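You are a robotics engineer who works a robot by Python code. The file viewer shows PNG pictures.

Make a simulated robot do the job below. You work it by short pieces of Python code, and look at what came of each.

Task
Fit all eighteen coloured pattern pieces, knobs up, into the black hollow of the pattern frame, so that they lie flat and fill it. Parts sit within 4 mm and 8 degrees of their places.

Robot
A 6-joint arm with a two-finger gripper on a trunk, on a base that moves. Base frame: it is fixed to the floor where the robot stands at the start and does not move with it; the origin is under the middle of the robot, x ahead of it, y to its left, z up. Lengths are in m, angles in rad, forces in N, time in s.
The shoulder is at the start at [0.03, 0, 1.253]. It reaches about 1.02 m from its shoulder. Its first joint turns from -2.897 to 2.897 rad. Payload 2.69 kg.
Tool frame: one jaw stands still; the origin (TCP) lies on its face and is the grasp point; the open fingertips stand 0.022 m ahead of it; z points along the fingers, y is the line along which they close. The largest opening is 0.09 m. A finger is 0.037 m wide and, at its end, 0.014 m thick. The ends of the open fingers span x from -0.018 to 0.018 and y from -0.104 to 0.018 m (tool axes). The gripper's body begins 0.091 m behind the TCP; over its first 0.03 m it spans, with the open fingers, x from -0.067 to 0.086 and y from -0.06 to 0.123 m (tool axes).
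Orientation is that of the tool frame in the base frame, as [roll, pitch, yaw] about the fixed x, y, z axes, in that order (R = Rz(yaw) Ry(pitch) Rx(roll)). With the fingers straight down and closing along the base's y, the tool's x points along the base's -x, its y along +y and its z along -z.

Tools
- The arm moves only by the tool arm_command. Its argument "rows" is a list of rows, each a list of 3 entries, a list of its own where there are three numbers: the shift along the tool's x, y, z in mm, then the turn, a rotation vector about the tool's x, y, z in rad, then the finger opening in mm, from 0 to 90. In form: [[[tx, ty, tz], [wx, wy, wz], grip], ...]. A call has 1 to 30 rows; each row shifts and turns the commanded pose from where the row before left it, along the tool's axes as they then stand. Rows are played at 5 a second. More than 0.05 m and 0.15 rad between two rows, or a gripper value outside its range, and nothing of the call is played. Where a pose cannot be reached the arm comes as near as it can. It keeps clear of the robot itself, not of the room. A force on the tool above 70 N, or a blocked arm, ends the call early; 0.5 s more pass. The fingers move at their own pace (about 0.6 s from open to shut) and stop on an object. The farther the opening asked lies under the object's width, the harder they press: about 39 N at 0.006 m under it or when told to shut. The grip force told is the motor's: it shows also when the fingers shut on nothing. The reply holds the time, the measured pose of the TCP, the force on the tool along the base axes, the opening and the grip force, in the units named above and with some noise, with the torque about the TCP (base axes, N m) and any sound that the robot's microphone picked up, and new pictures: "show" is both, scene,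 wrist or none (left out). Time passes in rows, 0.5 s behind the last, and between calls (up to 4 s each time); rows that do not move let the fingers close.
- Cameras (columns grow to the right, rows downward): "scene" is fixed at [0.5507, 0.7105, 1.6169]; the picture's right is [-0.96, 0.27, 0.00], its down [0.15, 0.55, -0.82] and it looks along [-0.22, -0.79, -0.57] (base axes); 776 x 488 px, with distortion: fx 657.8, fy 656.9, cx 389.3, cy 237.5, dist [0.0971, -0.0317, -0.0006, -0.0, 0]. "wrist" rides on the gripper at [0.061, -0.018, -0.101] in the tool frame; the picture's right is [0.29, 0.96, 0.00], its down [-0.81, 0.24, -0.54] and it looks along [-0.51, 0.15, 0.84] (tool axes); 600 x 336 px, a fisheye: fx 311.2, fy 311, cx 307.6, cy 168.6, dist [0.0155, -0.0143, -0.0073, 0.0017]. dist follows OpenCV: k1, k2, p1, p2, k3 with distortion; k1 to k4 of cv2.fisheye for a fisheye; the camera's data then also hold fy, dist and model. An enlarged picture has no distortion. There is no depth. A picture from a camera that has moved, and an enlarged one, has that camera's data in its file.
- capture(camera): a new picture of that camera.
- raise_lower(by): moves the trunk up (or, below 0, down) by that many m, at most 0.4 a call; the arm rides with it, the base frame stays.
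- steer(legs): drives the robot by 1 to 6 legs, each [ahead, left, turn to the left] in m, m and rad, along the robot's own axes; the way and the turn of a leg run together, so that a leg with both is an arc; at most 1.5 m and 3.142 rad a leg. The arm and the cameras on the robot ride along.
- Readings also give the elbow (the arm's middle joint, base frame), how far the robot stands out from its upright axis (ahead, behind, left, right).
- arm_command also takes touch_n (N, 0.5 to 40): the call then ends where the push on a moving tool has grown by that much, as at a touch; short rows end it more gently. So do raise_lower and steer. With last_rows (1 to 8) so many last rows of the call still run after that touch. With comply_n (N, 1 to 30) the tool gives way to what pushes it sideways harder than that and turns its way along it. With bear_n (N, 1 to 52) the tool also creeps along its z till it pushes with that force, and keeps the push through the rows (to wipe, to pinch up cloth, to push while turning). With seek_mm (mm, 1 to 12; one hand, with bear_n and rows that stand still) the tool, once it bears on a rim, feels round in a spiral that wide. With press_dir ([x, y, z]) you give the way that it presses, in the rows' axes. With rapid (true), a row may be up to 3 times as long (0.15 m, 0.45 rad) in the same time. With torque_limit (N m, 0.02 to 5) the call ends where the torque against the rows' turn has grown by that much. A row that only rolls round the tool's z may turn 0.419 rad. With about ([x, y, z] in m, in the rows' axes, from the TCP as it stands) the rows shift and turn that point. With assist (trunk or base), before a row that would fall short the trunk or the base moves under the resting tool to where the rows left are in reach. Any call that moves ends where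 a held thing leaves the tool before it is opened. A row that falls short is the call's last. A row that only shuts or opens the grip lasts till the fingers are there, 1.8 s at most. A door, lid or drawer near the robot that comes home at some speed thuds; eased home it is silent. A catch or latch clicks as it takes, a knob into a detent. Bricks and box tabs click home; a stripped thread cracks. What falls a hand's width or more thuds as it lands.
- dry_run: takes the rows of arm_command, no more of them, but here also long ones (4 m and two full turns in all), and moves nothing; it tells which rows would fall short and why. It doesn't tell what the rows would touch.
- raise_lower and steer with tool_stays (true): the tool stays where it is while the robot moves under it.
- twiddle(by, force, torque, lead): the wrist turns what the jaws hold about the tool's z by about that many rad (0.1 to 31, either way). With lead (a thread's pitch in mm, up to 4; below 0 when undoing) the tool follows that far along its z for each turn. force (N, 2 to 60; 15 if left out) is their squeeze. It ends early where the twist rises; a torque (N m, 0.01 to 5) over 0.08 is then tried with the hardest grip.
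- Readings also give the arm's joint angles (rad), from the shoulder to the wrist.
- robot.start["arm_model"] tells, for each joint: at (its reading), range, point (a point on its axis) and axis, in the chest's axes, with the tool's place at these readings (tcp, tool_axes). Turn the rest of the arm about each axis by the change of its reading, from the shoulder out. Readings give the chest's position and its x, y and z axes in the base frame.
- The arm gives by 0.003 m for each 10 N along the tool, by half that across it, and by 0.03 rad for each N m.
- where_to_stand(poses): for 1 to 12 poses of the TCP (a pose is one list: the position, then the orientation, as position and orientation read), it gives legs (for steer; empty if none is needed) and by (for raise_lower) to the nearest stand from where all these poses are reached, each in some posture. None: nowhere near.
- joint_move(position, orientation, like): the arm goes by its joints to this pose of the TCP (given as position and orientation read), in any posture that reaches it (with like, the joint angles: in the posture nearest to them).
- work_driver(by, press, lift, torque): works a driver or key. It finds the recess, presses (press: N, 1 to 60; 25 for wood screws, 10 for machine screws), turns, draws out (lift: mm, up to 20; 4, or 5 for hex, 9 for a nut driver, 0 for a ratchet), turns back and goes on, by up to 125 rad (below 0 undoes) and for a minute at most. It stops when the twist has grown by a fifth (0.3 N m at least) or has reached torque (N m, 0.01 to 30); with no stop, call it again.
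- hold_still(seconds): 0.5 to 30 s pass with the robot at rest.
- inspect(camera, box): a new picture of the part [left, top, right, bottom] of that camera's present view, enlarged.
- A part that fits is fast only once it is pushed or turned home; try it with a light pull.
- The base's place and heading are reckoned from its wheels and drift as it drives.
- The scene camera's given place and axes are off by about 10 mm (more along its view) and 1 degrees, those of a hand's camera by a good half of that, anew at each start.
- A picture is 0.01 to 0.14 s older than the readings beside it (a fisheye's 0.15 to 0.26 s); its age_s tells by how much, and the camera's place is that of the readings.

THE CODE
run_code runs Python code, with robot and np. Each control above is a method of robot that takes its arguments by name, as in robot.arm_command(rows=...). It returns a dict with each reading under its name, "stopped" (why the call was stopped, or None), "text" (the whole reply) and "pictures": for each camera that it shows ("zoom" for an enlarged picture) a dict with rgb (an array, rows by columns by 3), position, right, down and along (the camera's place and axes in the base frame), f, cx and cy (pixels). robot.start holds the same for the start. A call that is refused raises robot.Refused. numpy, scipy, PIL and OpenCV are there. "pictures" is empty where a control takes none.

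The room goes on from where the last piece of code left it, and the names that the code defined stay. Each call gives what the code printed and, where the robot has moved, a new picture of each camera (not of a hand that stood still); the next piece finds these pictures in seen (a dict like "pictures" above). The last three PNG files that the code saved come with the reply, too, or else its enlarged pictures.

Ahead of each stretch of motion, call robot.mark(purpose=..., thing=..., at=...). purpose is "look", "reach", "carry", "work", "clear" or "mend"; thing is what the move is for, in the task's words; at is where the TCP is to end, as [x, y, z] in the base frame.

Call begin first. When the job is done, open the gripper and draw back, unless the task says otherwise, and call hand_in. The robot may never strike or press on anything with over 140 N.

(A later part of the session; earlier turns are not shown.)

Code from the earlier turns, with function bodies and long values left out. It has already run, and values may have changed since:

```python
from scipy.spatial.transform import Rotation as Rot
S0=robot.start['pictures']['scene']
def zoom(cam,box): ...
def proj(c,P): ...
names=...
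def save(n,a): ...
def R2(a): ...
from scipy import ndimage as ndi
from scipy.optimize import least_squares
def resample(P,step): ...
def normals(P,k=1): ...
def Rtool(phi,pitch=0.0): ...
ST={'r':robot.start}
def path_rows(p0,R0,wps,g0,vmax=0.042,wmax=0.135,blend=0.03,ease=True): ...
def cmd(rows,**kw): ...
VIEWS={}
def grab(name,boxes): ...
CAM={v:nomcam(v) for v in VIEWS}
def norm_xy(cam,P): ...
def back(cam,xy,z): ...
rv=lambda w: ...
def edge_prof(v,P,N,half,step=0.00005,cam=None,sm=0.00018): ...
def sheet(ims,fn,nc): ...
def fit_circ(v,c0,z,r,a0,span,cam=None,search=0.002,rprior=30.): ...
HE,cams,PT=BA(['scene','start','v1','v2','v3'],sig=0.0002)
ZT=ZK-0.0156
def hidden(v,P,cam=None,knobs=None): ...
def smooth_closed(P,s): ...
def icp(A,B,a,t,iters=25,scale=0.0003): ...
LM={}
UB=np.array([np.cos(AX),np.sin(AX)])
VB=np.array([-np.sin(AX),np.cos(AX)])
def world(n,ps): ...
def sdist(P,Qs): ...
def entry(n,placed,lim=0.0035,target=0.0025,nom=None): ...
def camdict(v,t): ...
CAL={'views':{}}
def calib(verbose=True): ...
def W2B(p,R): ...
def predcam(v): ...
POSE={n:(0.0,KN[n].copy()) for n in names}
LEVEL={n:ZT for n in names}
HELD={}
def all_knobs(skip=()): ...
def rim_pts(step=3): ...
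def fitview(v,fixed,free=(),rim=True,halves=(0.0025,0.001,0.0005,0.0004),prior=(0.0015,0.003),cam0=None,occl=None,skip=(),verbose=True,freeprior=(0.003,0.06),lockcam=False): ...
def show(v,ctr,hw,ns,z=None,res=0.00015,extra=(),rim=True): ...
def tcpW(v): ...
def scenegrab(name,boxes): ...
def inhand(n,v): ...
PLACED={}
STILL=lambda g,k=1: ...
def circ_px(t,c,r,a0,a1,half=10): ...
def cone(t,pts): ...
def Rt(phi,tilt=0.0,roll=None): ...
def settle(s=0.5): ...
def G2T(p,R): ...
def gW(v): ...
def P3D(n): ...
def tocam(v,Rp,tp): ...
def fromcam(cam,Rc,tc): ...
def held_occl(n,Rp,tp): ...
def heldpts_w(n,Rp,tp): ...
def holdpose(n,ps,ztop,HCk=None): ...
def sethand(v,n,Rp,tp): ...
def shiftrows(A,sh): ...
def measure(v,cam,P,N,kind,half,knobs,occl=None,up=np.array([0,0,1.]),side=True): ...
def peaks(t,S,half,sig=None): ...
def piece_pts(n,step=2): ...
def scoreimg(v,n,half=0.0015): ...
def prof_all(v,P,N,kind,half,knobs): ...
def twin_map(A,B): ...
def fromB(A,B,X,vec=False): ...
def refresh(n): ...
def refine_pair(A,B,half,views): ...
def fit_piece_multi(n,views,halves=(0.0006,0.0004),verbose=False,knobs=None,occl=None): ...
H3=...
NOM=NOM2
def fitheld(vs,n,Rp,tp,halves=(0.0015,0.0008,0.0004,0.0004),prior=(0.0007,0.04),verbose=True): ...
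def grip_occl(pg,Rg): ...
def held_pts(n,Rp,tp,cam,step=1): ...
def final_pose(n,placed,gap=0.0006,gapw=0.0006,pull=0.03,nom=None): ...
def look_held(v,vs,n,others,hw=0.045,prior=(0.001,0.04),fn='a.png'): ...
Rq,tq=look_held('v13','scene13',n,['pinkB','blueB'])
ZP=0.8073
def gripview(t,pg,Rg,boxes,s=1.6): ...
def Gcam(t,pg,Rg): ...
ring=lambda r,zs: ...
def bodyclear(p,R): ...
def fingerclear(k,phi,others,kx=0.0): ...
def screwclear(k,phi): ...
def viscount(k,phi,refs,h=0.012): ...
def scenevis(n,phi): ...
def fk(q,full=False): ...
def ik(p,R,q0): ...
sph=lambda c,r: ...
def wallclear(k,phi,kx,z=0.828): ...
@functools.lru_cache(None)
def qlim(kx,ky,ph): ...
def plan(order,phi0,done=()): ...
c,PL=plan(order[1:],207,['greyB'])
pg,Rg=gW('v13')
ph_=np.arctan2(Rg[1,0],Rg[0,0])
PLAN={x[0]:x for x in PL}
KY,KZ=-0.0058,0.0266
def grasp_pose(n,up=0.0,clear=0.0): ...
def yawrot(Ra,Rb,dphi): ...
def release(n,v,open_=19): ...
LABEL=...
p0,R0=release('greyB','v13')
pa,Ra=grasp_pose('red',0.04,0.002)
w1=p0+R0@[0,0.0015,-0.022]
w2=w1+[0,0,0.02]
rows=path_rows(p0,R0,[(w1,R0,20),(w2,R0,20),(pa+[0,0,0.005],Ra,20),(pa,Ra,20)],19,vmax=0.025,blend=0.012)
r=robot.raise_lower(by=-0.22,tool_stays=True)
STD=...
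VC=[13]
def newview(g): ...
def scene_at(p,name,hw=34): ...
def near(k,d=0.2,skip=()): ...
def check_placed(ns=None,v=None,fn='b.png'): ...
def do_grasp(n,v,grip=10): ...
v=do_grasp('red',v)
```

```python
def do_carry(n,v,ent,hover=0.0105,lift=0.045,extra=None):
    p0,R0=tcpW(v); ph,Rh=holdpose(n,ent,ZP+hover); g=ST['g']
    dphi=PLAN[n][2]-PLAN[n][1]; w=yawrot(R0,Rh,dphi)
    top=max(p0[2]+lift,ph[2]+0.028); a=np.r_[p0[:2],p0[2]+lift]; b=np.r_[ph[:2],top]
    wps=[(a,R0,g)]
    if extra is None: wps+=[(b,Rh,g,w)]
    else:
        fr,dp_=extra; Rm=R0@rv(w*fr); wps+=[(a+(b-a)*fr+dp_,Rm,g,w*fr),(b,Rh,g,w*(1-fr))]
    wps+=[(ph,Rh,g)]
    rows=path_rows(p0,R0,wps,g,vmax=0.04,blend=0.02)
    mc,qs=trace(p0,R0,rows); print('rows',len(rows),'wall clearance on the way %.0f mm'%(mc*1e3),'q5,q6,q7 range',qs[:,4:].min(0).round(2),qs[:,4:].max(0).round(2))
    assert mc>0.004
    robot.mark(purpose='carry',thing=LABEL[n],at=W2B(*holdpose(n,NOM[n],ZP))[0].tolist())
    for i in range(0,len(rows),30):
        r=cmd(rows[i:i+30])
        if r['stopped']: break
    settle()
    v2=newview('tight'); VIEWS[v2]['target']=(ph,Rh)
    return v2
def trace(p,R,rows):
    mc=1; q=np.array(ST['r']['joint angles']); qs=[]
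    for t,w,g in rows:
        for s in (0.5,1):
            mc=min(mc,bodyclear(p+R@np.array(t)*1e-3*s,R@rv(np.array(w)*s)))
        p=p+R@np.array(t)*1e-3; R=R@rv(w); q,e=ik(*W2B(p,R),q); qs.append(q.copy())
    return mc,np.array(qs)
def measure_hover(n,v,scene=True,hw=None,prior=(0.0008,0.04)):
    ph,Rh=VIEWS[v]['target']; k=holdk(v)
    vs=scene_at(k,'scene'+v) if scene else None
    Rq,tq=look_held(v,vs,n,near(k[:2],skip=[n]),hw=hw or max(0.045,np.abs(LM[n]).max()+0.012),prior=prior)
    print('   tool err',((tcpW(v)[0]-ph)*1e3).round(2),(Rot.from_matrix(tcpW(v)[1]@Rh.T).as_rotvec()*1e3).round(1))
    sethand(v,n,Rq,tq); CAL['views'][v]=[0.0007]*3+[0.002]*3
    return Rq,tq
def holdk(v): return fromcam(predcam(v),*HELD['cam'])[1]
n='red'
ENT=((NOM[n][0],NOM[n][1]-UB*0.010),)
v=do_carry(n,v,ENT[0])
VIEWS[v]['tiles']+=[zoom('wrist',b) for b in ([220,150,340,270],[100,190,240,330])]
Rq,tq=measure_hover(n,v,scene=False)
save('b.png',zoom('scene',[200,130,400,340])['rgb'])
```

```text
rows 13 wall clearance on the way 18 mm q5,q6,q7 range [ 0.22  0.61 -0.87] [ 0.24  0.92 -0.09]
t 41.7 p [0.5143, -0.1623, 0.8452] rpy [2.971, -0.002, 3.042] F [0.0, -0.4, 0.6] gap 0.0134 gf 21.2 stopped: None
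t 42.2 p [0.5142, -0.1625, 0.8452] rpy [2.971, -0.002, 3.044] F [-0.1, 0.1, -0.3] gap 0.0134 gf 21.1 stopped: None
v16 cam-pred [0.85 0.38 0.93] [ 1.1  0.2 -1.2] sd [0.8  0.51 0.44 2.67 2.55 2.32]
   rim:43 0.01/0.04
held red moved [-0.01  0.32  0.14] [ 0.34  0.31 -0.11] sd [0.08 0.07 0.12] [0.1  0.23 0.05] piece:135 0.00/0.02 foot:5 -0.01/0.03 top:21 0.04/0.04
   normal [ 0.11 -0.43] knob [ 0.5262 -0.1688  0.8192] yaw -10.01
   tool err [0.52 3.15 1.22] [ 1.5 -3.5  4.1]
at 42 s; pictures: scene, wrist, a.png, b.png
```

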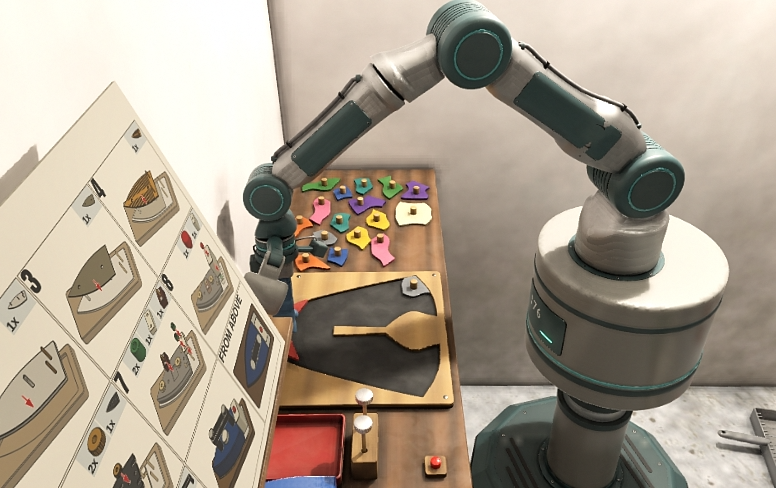

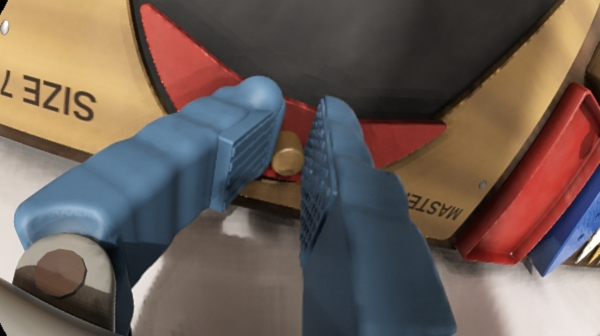

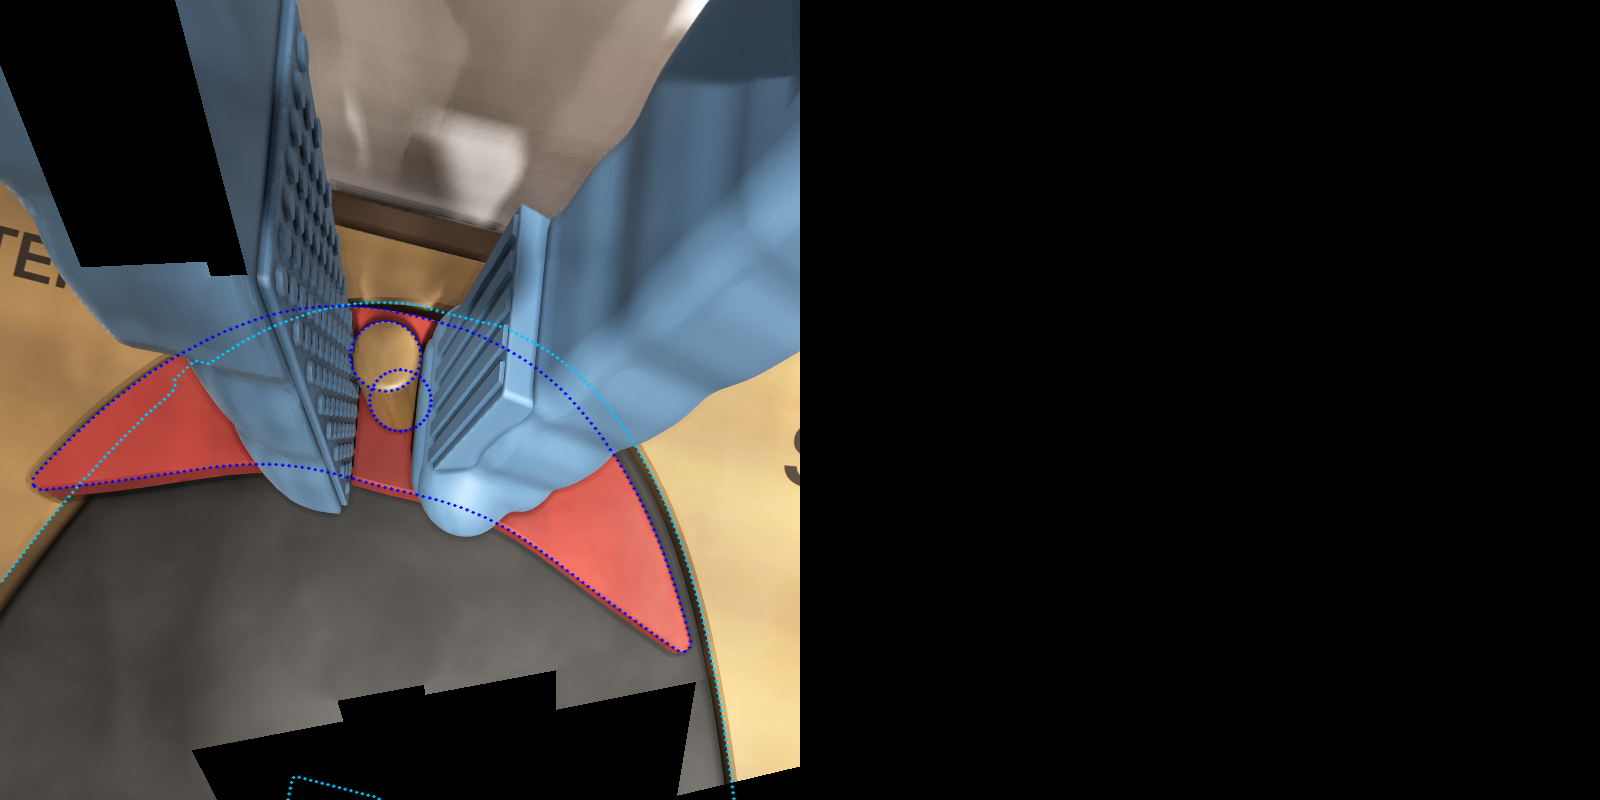

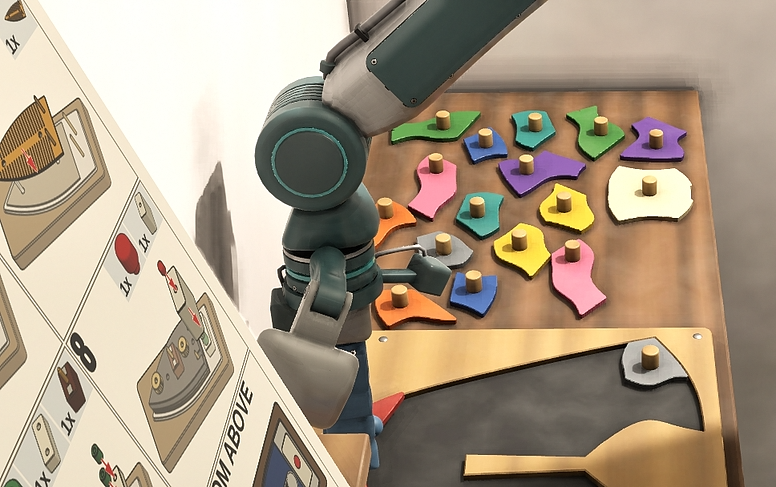

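```python
# symmetric rim: rebuild the toe from the right side and red's outline
Hs=H3[::-1]; M=((H3-c0_)*[1,-1]) if False else None
cc=np.array([0.4,-0.145]); good=(H3@UB<0.53)
a_,t_,e_,p_=icp(((H3-cc)*[1,-1])[good],H3[::-1],np.radians(-28.77),np.array([0.40195,-0.13738])); print('sym sd',e_.std()*1e3)
mir=lambda P:((P-cc)*[1,-1])@R2(a_).T+t_
redW=world('red',NOM['red']); rs_=smooth_closed(redW,4); Nr=normals(rs_); off=rs_+Nr*0.0009
o=off[(off@UB>0.545)&(Nr@UB>0.2)]; o=o[np.argsort(o@VB)]
k=np.argmin(H3@UB); Hr=np.roll(H3,-k,0); idx=np.nonzero(Hr@UB>0.54)[0]
if Hr[idx[0]]@VB>Hr[idx[-1]]@VB: o=o[::-1]
Hn=resample(np.vstack([Hr[:idx[0]],o,Hr[idx[-1]+1:]]),0.0005); w=ndi.gaussian_filter1d((Hn@UB>0.53)*1.0,6,mode='wrap')[:,None]
H3=Hn*(1-w)+w*smooth_closed(Hn,6)
print('toe asym',np.abs(sdist(mir(H3[H3@UB>0.5]),[H3])).max()*1e3)
def fitheld(vs,n,Rp,tp,halves=(0.0015,0.0008,0.0004,0.0004),prior=(0.0007,0.04),verbose=True):
    if isinstance(vs,str): vs=[vs]
    v0=vs[0]; camA=CAM[v0]; Rc0,tc0=tocam(v0,Rp,tp); R0_,t0_=Rp.copy(),tp.copy()
    Lc=np.linalg.cholesky(np.linalg.inv(VIEWS[v0]['cov'][:6,:6]+np.diag([5e-5]*3+[2e-4]*3)**2)).T
    for half in halves:
        obs=[]
        for v in vs:
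          cam=CAM[v]; wr=v==v0
          for Pl,Nl,kind in held_pts(n,Rp,tp,cam):
            P=Pl@Rp.T+tp; N=Nl@Rp.T
            if kind=='piece':
                m=measure(v,cam,P,N,'piece',half,[np.r_[tp+Rp[:,2]*0.016]]+(all_knobs([n]) if not wr else []),VIEWS[v].get('occl'),up=Rp[:,2])
                if m is None: continue
                idx,t,S=m; e,w=peaks(t,S,half); w=w*0.5*(1 if wr else 0.5)
            else:
                if not wr: continue
                idx=np.nonzero(~hidden(v,P,cam)&~hidden(v,P+N*0.0004,cam))[0]
                if len(idx)<3: continue
                t,c,g,ok=edge_prof(v,P[idx],N[idx],half+0.0005,cam=cam,sm=0.00012); S=np.sqrt(g/200.)*ok[:,None]; e,w=peaks(t,S,half,sig=half)
            k=w>0.02
            if k.sum()>=3: obs.append((kind+('' if wr else 'S'),norm_xy(cam,P[idx][k]+N[idx][k]*e[k,None]),Pl[idx][k],Nl[idx][k],w[k],v))
        sg=max(half/5,0.0001); cam1=CAM[v0]
        def un(x): return rv(x[3:6])@Rp,tp+x[:3],(cam1[0]+x[6:9],rv(x[9:12])@cam1[1])
        def res(x,split=False):
            R,t,c1=un(x); r=[]
            for kind,xy,P,N,w,v in obs:
                cam=c1 if v==v0 else CAM[v]; cl=(R.T@(cam[0]-t),R.T@cam[1]); s_=sg if v==v0 else sg*1.5
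                e=((back(cl,xy,P[:,2])-P)*N).sum(1); r.append(e if split else np.sign(e)*np.sqrt(np.log1p((e/s_)**2)*w)*0.5)
            if split: return r
            piv=np.array([0,0,0.014]); Rc,tc=c1[1].T@R,c1[1].T@(t-c1[0])
            return np.concatenate(r+[(tc+Rc@piv-tc0-Rc0@piv)/prior[0],Rot.from_matrix(Rc@Rc0.T).as_rotvec()/prior[1],Lc@np.r_[c1[0]-camA[0],Rot.from_matrix(c1[1]@camA[1].T).as_rotvec()]])
        s=least_squares(res,np.zeros(12),x_scale=[1e-3]*3+[0.03]*3+[1e-3]*3+[0.007]*3,max_nfev=30); rs=res(s.x,True); Rp,tp,CAM[v0]=un(s.x)
    sd=np.sqrt(np.diag(np.linalg.inv(s.jac.T@s.jac)))
    if verbose: print('held',n,'moved',((tp-t0_)*1e3).round(2),np.degrees(Rot.from_matrix(Rp@R0_.T).as_rotvec()).round(2),'sd',(sd[:3]*1e3).round(2),np.degrees(sd[3:6]).round(2),'cam',((CAM[v0][0]-camA[0])*1e3).round(2),' '.join('%s:%d %.2f/%.2f'%(o[0],o[4].sum(),np.median(e)*1e3,np.median(np.abs(e))*1e3) for o,e in zip(obs,rs)))
    return Rp,tp
VIEWS[v]['tiles']+=[zoom('wrist',b) for b in ([0,0,60,60],[450,155,515,220],[490,0,600,110])]
Rq,tq=measure_hover(n,v,scene=True)
for s in ('BR','BL'):
    P=PT['s_'+s]; f=fit_circ(v,P,P[2],0.0037,0,175,rprior=0.1); print(s,None if f is None else ((f[0]-P[:2])*1e3).round(2))
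print('BL by symmetry',((mir(PT['s_BR'][None,:2])[0]-PT['s_BL'][:2])*1e3).round(2))
print('wall clearance at the final pose',bodyclear(*holdpose(n,NOM[n],ZP))*1e3)
```

```text
sym sd 0.16128892816052914
toe asym 0.2703754204664148
v16 cam-pred [0.98 0.31 0.84] [ 1.3  0.5 -2. ] sd [0.66 0.5  0.37 2.63 2.34 1.61]
   rim:59 0.01/0.04
held red moved [ 0.15 -0.21 -0.24] [ 0.22 -0.35  0.01] sd [0.09 0.14 0.19] [0.1  0.23 0.07] cam [ 0.06 -0.42 -0.27] piece:136 0.00/0.02 foot:3 0.02/0.04 top:22 0.05/0.05 pieceS:34 -0.02/0.04
   normal [-0.22 -0.66] knob [ 0.5264 -0.1691  0.8188] yaw -10.05
   tool err [0.73 2.83 0.93] [ 3.9 -3.5  3. ]
BR [-0.23  0.26]
BL [0.8  0.19]
BL by symmetry [ 0.32 -0.37]
wall clearance at the final pose 8.055262054140533
at 42 s; pictures: a.png
```

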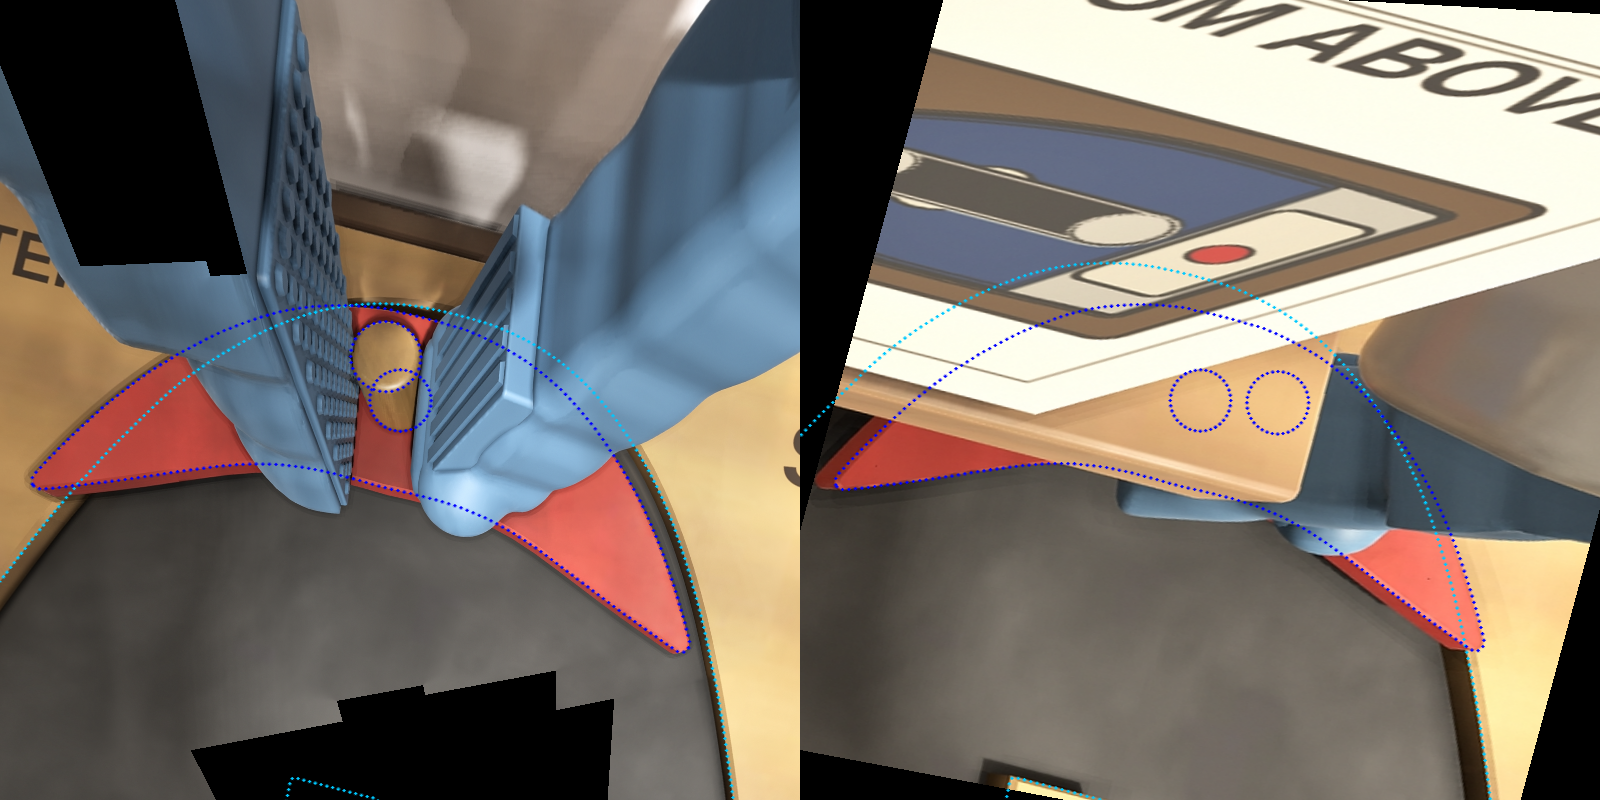

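```python
def do_insert(n,v,ent,fin,touch=4,press=0.0005,slide_v=0.0018):
    p0,R0=tcpW(v); g=ST['g']
    w1=holdpose(n,ent,ZP+0.0075); w2=holdpose(n,ent,ZP+0.002); w3=holdpose(n,fin,ZP+0.001); w4=holdpose(n,fin,ZP-press)
    rows=path_rows(p0,R0,[(*w1,g)],g,vmax=0.003,wmax=0.03,ease=False)+path_rows(*w1,[(*w2,g),(*w3,g),(*w4,g)],g,vmax=slide_v,blend=0,ease=False)
    r=cmd(rows,touch_n=touch); settle()
    v2=newview('tight'); VIEWS[v2]['target']=w4
    Rq,tq=measure_hover(n,v2)
    a=np.arctan2(Rq[1,0],Rq[0,0]); dz=(LM[n]@Rq[2,:2]+tq[2]-ZP)*1e3
    print('   FINAL off aim',((tq[:2]-fin[1])*1e3).round(2),'%.2f deg'%((np.degrees(a-fin[0])+180)%360-180),'top above seated level %.2f..%.2f mm'%(dz.min(),dz.max()))
    POSE[n]=(a,tq[:2].copy()); LEVEL[n]=ZP
    return v2
FIN=final_pose(n,PLACED,gapw=0.00045); print(FIN[1:])
ent=(NOM[n][0],NOM[n][1]-UB*0.0075)
v=do_insert(n,v,ent,FIN[0],slide_v=0.0022)
```

```text
(array([ 0.33742412, -0.10065777,  0.04924784]), np.float64(0.3564111337880649), np.float64(0.6915356858286097))
t 44.4 p [0.5242, -0.1687, 0.8347] rpy [2.978, -0.005, 3.04] F [-1.7, -0.7, 0.2] gap 0.0134 gf 21.7 stopped: None
t 44.9 p [0.5242, -0.1687, 0.8346] rpy [2.978, -0.004, 3.04] F [-0.9, 0.6, -0.1] gap 0.0134 gf 21.2 stopped: None
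v17 cam-pred [0.29 0.57 0.75] [ 0.7 -0.1 -0.2] sd [1.17 0.48 0.72 2.67 2.58 2.62]
   rim:18 0.00/0.02
held red moved [-0.25  0.14 -0.02] [ 0.23  0.17 -0.12] sd [0.3  0.3  0.34] [0.15 0.23 0.15] cam [-0.29 -0.06  0.1 ] piece:163 0.00/0.02 foot:5 -0.02/0.04 top:20 0.06/0.06 pieceS:16 0.01/0.02
   normal [ 0.21 -0.33] knob [ 0.5351 -0.1754  0.8084] yaw -10.20
   tool err [-0.46 -0.67  1.73] [ 2.2  0.6 -0. ]
   FINAL off aim [-0.44 -0.48] -0.12 deg top above seated level 0.85..1.63 mm
at 45 s; pictures: scene, wrist, a.png
```

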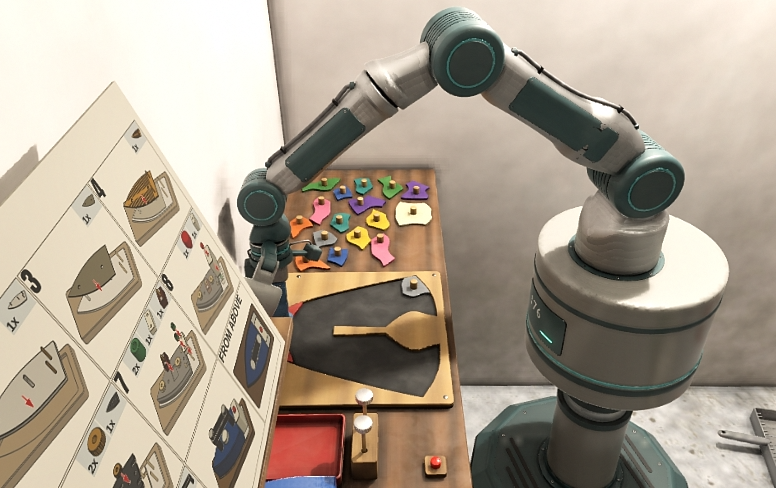

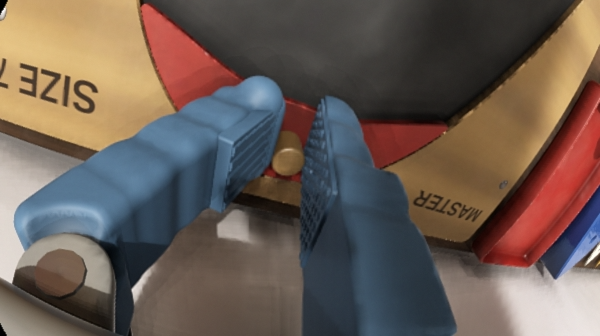

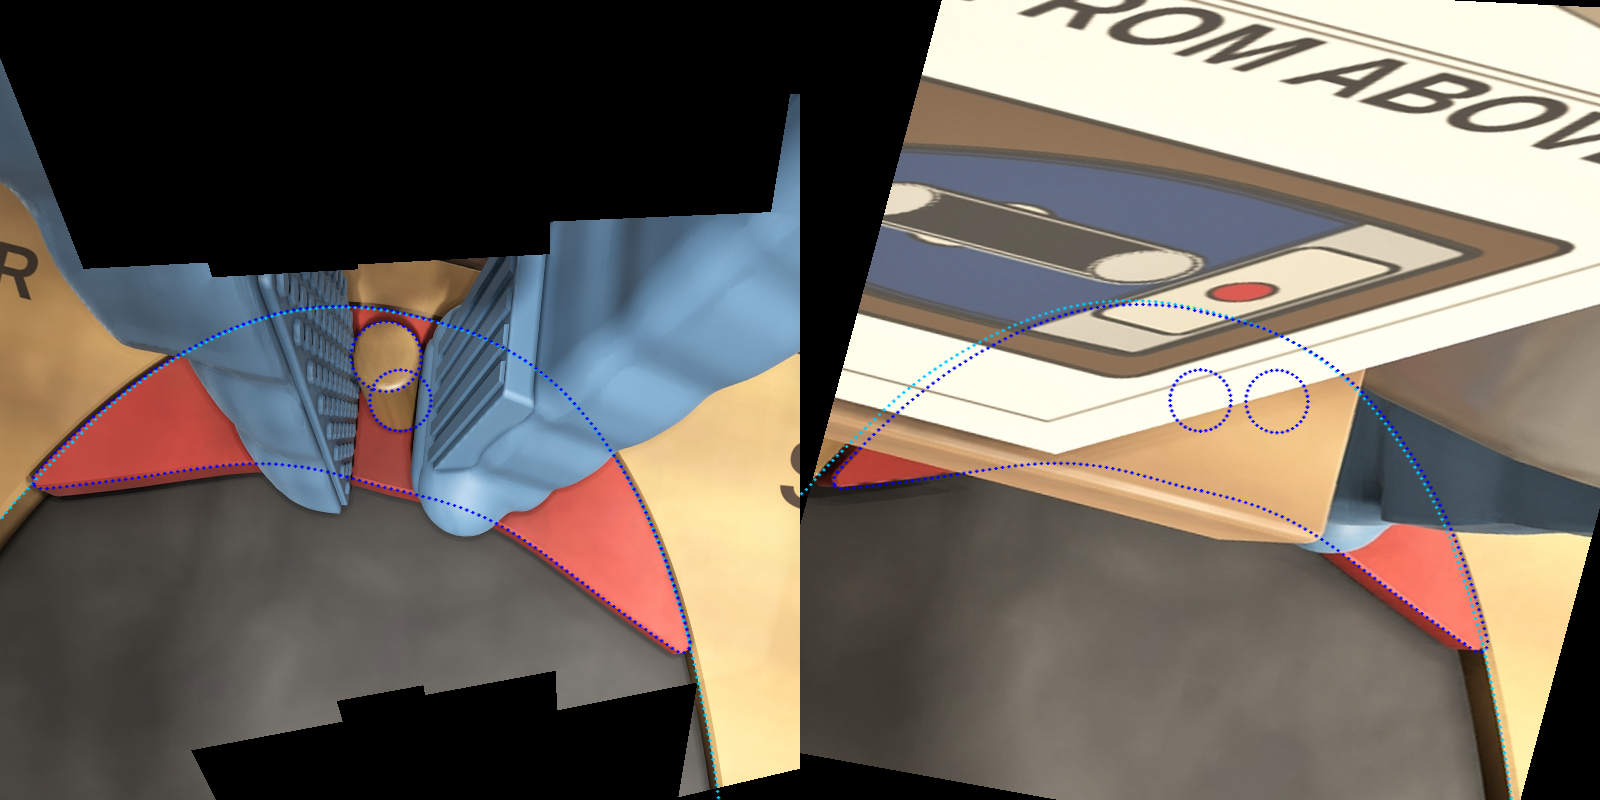

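```python
def nudge(n,v,fin,press=0.0006,touch=4,look=True):
    p0,R0=tcpW(v); g=ST['g']; w=holdpose(n,fin,ZP-press)
    r=cmd(path_rows(p0,R0,[(*w,g)],g,vmax=0.0012,ease=False),touch_n=touch); settle()
    v2=newview('tight'); VIEWS[v2]['target']=w
    Rq,tq=measure_hover(n,v2)
    a=np.arctan2(Rq[1,0],Rq[0,0]); dz=(LM[n]@Rq[2,:2]+tq[2]-ZP)*1e3
    print('   FINAL off aim',((tq[:2]-fin[1])*1e3).round(2),'%.2f deg'%((np.degrees(a-fin[0])+180)%360-180),'top above seated level %.2f..%.2f mm'%(dz.min(),dz.max()))
    POSE[n]=(a,tq[:2].copy()); LEVEL[n]=ZP
    return v2
STD=STD+[[220,150,340,270],[0,0,70,70]]
v=nudge(n,v,(FIN[0][0],FIN[0][1]+UB*0.0002))
```

```text
t 45.8 p [0.5254, -0.1684, 0.8327] rpy [2.99, 0.004, 3.041] F [-1.9, 0.5, 3.7] gap 0.0126 gf 21.2 stopped: None
t 46.3 p [0.5254, -0.1683, 0.8327] rpy [2.99, 0.004, 3.041] F [-1.8, -0.2, 3.6] gap 0.0126 gf 21.1 stopped: None
v18 cam-pred [0.03 0.17 1.18] [ 0.8  0.6 -0. ] sd [1.06 0.48 0.58 2.67 2.5  2.21]
   rim:31 0.01/0.03
held red moved [-0.05  0.07 -0.18] [0.3  0.19 0.01] sd [0.22 0.28 0.29] [0.14 0.24 0.12] cam [ 0.   -0.25 -0.15] piece:179 0.00/0.02 foot:5 -0.03/0.03 top:22 0.07/0.07 pieceS:17 0.01/0.04
   normal [0.02 0.1 ] knob [ 0.5356 -0.1746  0.8074] yaw -10.15
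   tool err [-0.18  0.37  0.69] [-5.5 -2.8 -1.1]
   FINAL off aim [-0.13  0.31] -0.07 deg top above seated level -0.05..0.24 mm
at 46 s; pictures: scene, wrist, a.png
```

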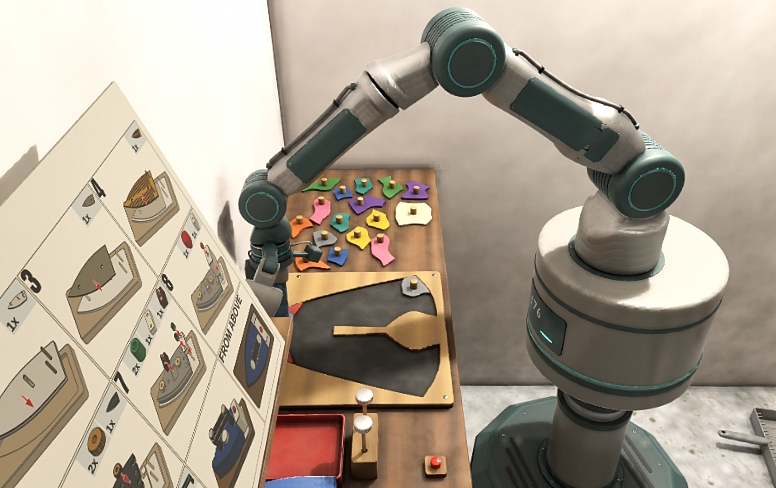

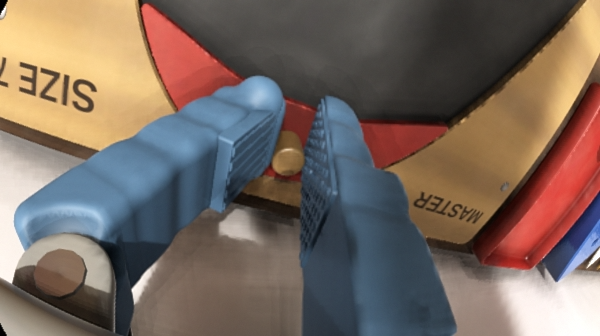

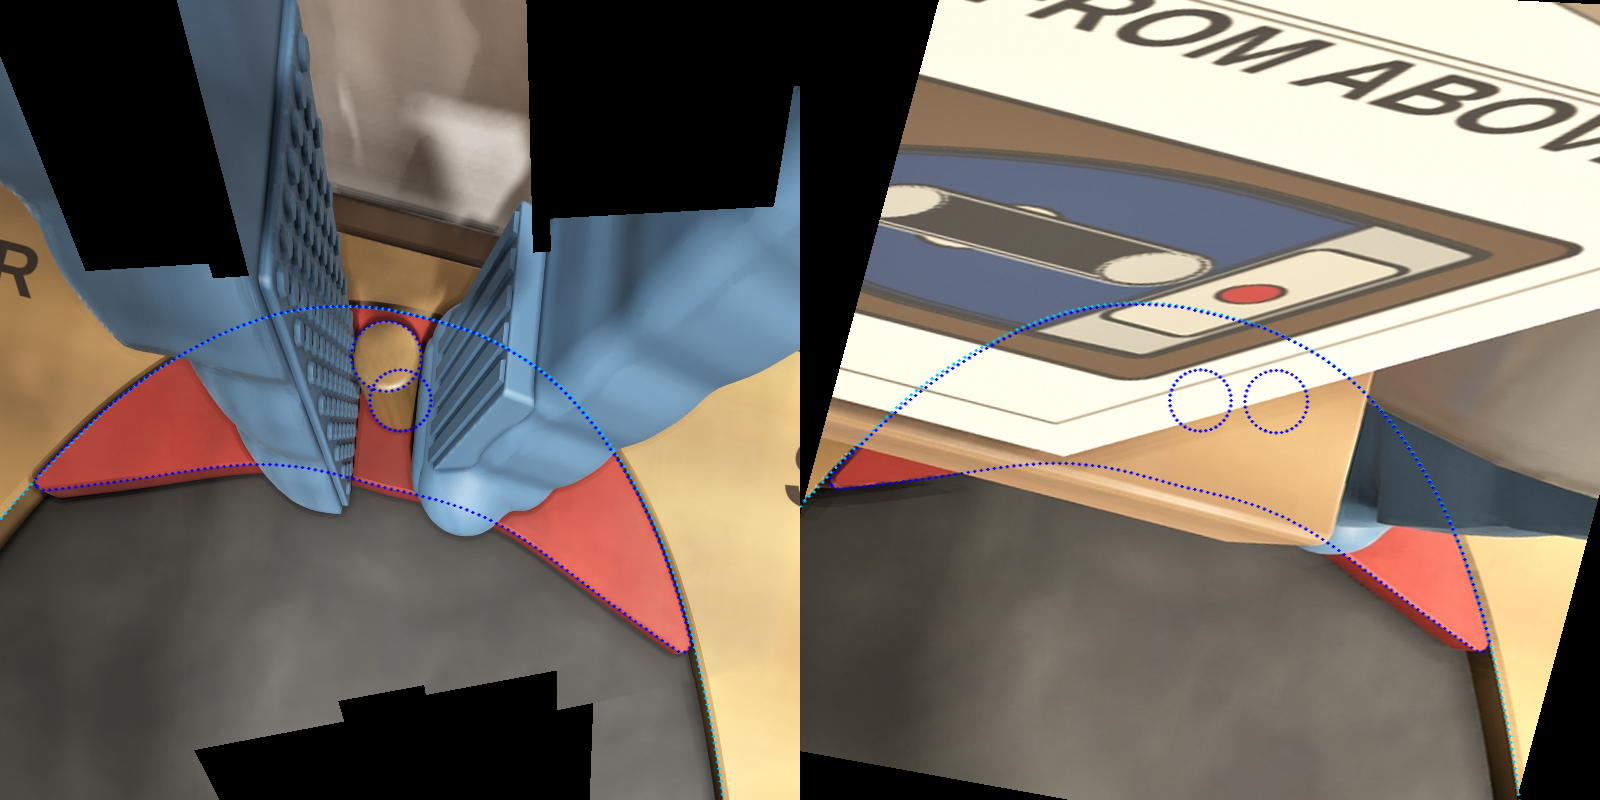

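```python
def go_next(prev,v,n):
    p0,R0=release(prev,v)
    pa,Ra=grasp_pose(n,0.026,0.002)
    w1=p0+R0@[0,0.0015,-0.022]; w2=np.r_[w1[:2],0.873]; w3=pa-Ra[:,2]*((0.871-pa[2])/-Ra[2,2])
    dphi=PLAN[n][1]-PLAN[prev][2]; w=yawrot(R0,Ra,dphi)
    best=None
    for du in (0,0.02,0.04,0.06,0.09):
        if du==0: mid=[(w3,Ra,20,w)]
        else:
            a=w2+(w3-w2)*0.15-np.r_[UB,0]*du; b=w2+(w3-w2)*0.85-np.r_[UB,0]*du*(w3[:2]@UB>0.45)+np.r_[VB,0]*du*(w3[:2]@VB<-0.5)
            mid=[(a,R0@rv(w*0.05),20,w*0.05),(b,R0@rv(w*0.95),20,w*0.9),(w3,Ra,20,w*0.05)]
        rows=path_rows(p0,R0,[(w1,R0,20),(w2,R0,20)]+mid+[(pa,Ra,20)],19,vmax=0.04,blend=0.014)
        mc,qs=trace(p0,R0,rows)
        if mc>min(0.012,bodyclear(p0,R0)-0.002,bodyclear(pa,Ra)-0.002): break
    print('rows',len(rows),'detour',du,'wall clearance %.0f'%(mc*1e3),'q5,q6,q7',qs[:,4:].min(0).round(2),qs[:,4:].max(0).round(2))
    assert mc>0.004
    rows=slowstart(rows)
    robot.mark(purpose='reach',thing=LABEL[n],at=W2B(*grasp_pose(n))[0].tolist())
    for i in range(0,len(rows),30):
        r=cmd(rows[i:i+30])
        if r['stopped']: break
    settle()
    v=newview(20); VIEWS[v]['target']=(pa,Ra)
    fitview(v,[m for m in near(POSE[n][1]) if m!=prev],prior=(0.002,0.003))
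    CAL['views'][v]=[0.0006]*3+[0.0015]*3; calib()
    print('reach err',((tcpW(v)[0]-pa)*1e3).round(2),(Rot.from_matrix(tcpW(v)[1]@Ra.T).as_rotvec()*1e3).round(1))
    return v
def slowstart(rows): return rows
v=go_next('red',v,'cream')
check_placed(['red','greyB'],v)
sheet([show('scene_f',POSE['red'][1]-UB*0.03,0.09,['red'],res=0.00024),show(v,POSE['cream'][1],0.09,names,z=ZT,res=0.00024)],'a.png',2)
```

```text
t 47.2 p [0.5242, -0.1655, 0.8327] rpy [2.992, 0.002, 3.041] F [-0.4, -1.4, 4.1] gap 0.0189 gf 0.2 stopped: None
rows 15 detour 0 wall clearance 9 q5,q6,q7 [ 0.18  0.74 -0.93] [ 0.23  0.94 -0.08]
t 50.7 p [0.1865, -0.4841, 0.8496] rpy [2.967, -0.006, 3.051] F [0.7, 0.0, 0.6] gap 0.0189 gf 0.0 stopped: None
t 51.2 p [0.1869, -0.4847, 0.8511] rpy [2.967, -0.006, 3.051] F [-0.1, -0.2, -1.2] gap 0.0189 gf 0.1 stopped: None
v19 cam-pred [ 0.58 -1.03 -0.76] [ 0.6 -0.2 -1.1] sd [0.14 0.12 0.1  0.65 0.89 0.38]
   tealA:5 0.03/0.04 greenB:47 -0.00/0.03 purpleA:165 0.02/0.02 cream:91 -0.01/0.02 yellowA:26 0.02/0.03 yellowB:0 0.06/0.06 pinkB:5 0.10/0.14 rim:0 0.11/0.11
he [ 0.0574 -0.0185 -0.1021] [-4.8  0.9  9.8] Y [-2.2  2.4  1.3  0.3  1.5 -4.4 -1.8] rms [0.52 0.62 0.48 1.23 0.48 0.89]
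reach err [-1.35 -1.62 -3.56] [ 0.3  3.5 -1.9]
red moved [0.26 0.12] 0.01 deg w 81 mad 0.02
      off nominal [0.65 0.29] -0.01 deg
greyB moved [ 0.02 -0.  ] -0.03 deg w 200 mad 0.08
      off nominal [-0.34 -0.35] 0.21 deg
at 51 s; pictures: scene, wrist, a.png
```

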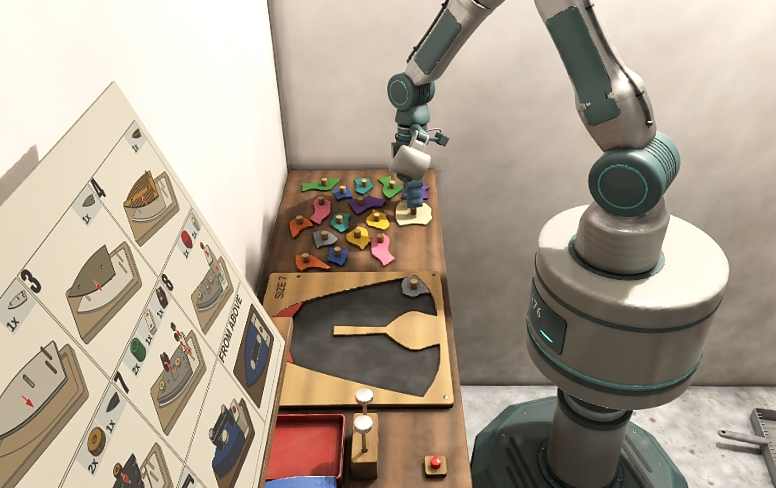

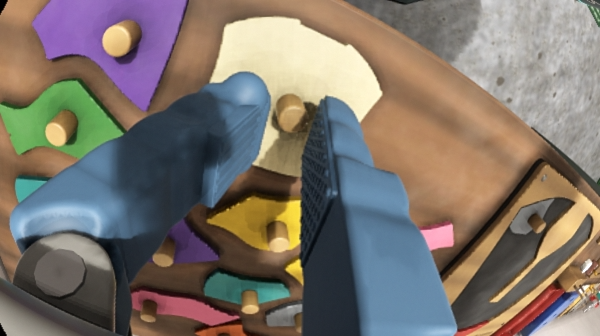

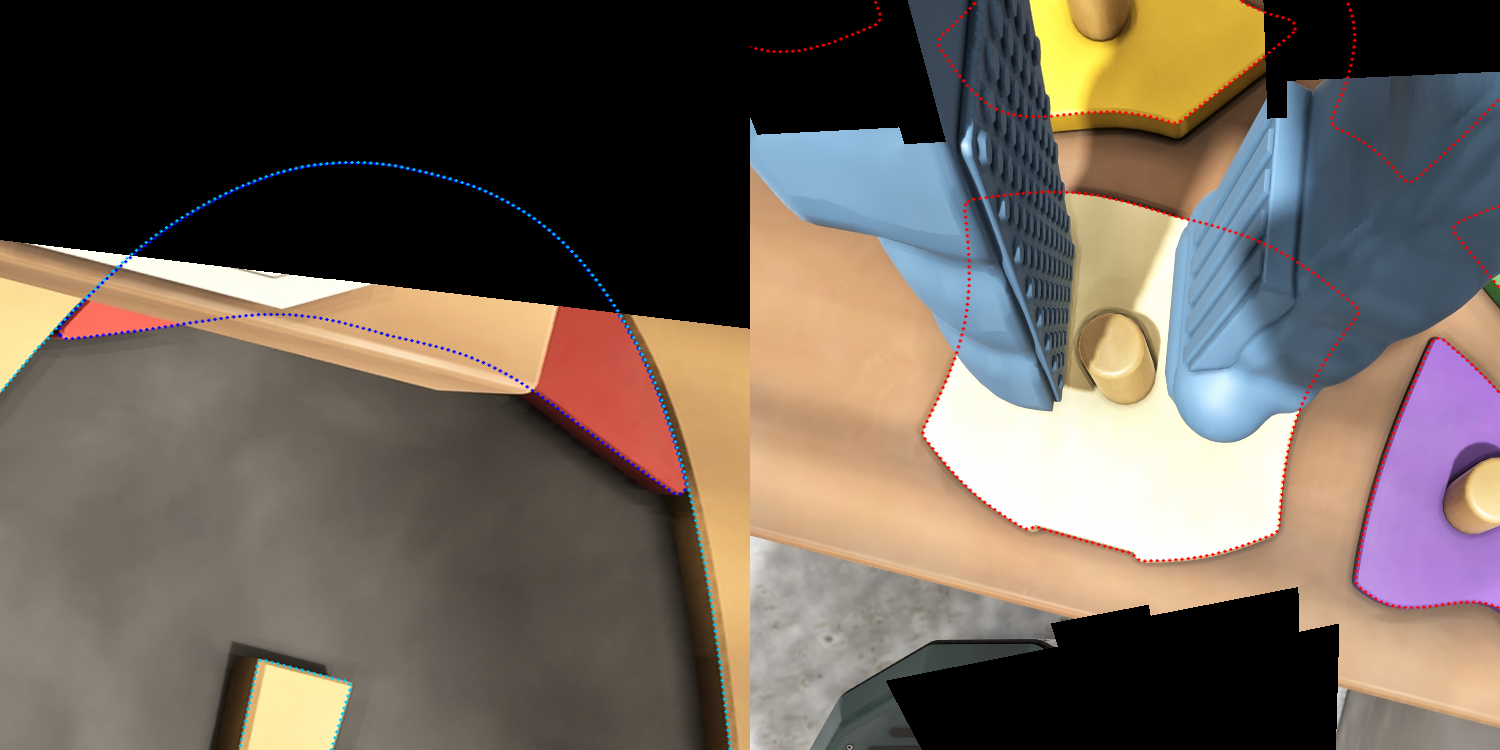

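```python
KZ=0.0263
n='cream'; v=do_grasp(n,v)
```

```text
t 53.0 p [0.1882, -0.48, 0.8281] rpy [2.964, 0.0, 3.055] F [-1.0, -1.4, 1.4] gap 0.0127 gf 18.1 stopped: None
t 53.5 p [0.1882, -0.48, 0.8281] rpy [2.964, -0.002, 3.055] F [0.0, 0.2, 1.7] gap 0.0127 gf 18.2 stopped: None
v20 cam-pred [ 0.37 -0.48 -0.07] [-0.4  0.  -0.3] sd [0.19 0.14 0.15 0.83 1.34 0.52]
   tealA:1 0.02/0.04 greenB:31 0.01/0.02 purpleA:139 0.02/0.03 yellowA:15 0.05/0.05 pinkB:4 0.00/0.03
held cream moved [ 0.01  0.32 -0.18] [-0.06  0.07  0.05] sd [0.06 0.09 0.09] [0.1  0.1  0.08] cam [-0.07 -0.09  0.12] piece:179 -0.02/0.04 foot:14 0.07/0.07 top:16 0.01/0.02 pieceS:60 -0.01/0.14
   foot [ 0.97 -4.18 26.93] normal in level frame [-0.07  0.07] z 0.8012 tool err [ 0.82 -0.31  0.81]
at 54 s; pictures: scene, wrist, a.png
```

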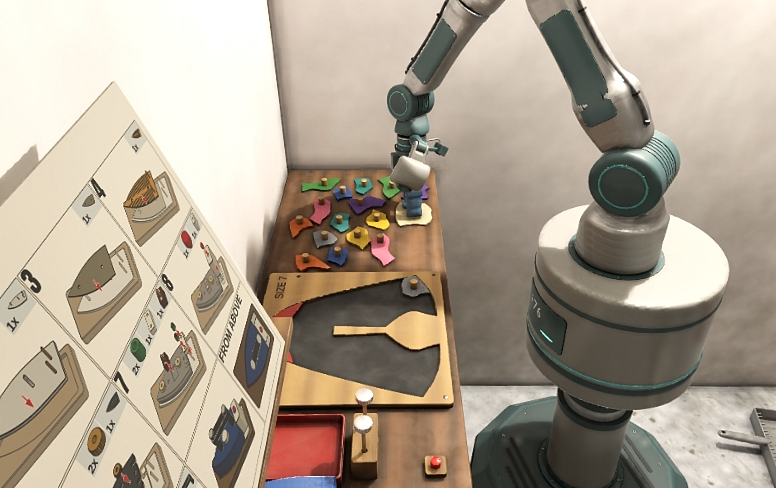

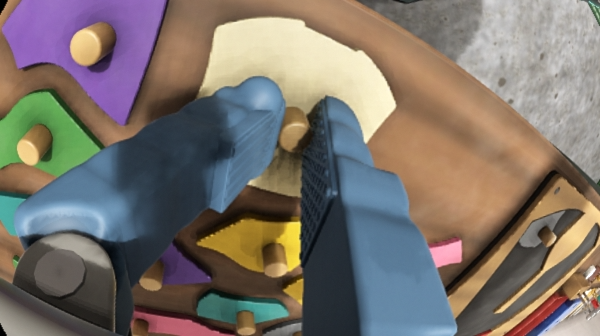

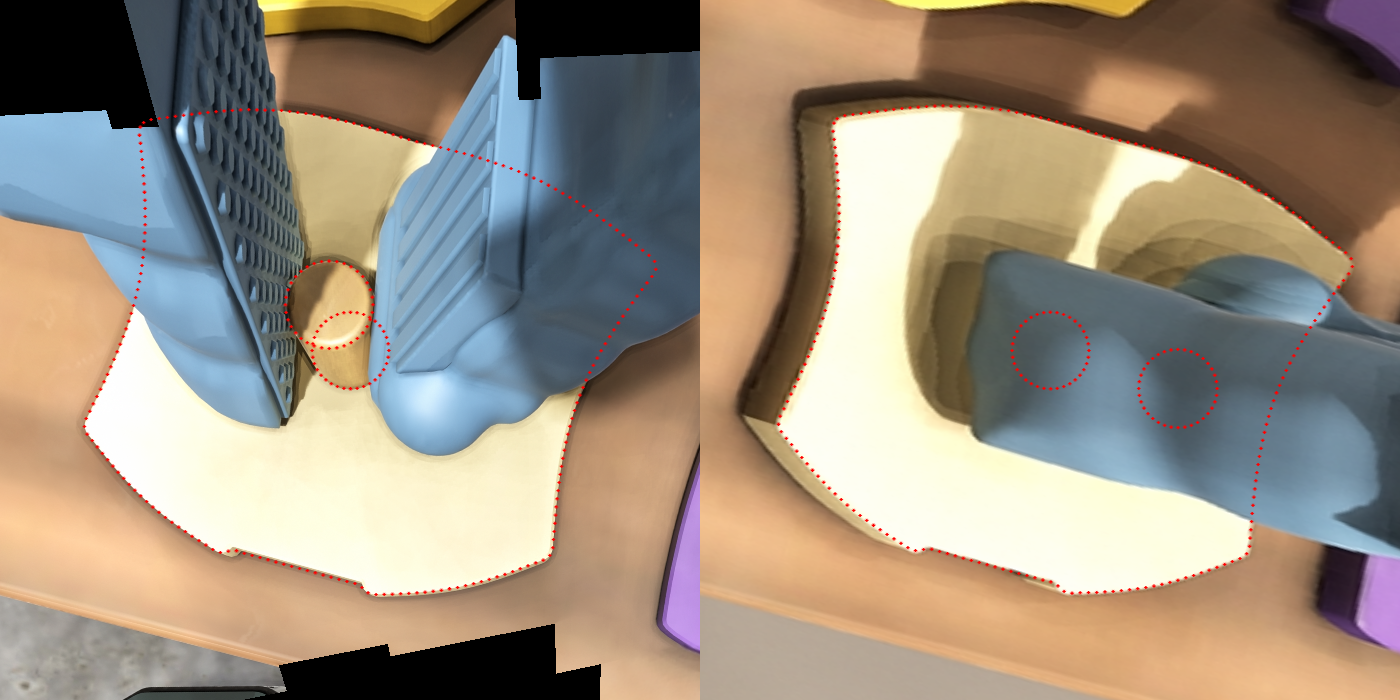

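```python
ENT=entry(n,PLACED); print(ENT[1:])
v=do_carry(n,v,ENT[0])
Rq,tq=measure_hover(n,v)
```

```text
(np.float64(0.7749703761446236), np.float64(0.3405568056156135), array([ 0.45856387,  0.1297705 , -0.10624289]))
rows 15 wall clearance on the way 59 mm q5,q6,q7 range [ 0.18  0.72 -0.93] [ 0.26  0.85 -0.14]
t 57.0 p [0.4764, -0.1511, 0.8475] rpy [2.96, 0.006, 3.072] F [0.4, 0.4, 0.4] gap 0.0127 gf 19.1 stopped: None
t 57.5 p [0.4764, -0.1508, 0.8471] rpy [2.961, 0.006, 3.072] F [0.5, 0.9, 0.2] gap 0.0127 gf 18.2 stopped: None
v21 cam-pred [ 0.39 -0.57 -0.27] [ 0.7  0.9 -0.6] sd [0.33 0.2  0.14 1.03 1.11 1.05]
   red:25 0.01/0.09 rim:78 0.01/0.03
held cream moved [-0.22  0.08  0.07] [ 0.03 -0.02 -0.01] sd [0.05 0.08 0.1 ] [0.11 0.09 0.08] cam [-0.4   0.15  0.14] piece:178 -0.00/0.01 foot:11 0.10/0.11 top:15 0.00/0.02 pieceS:69 0.02/0.04
   normal [-0.37 -0.11] knob [ 0.4762 -0.1566  0.8191] yaw 1.03
   tool err [-0.49  2.97  1.37] [ 0.7 -6.8  1.3]
at 57 s; pictures: scene, wrist, a.png
```

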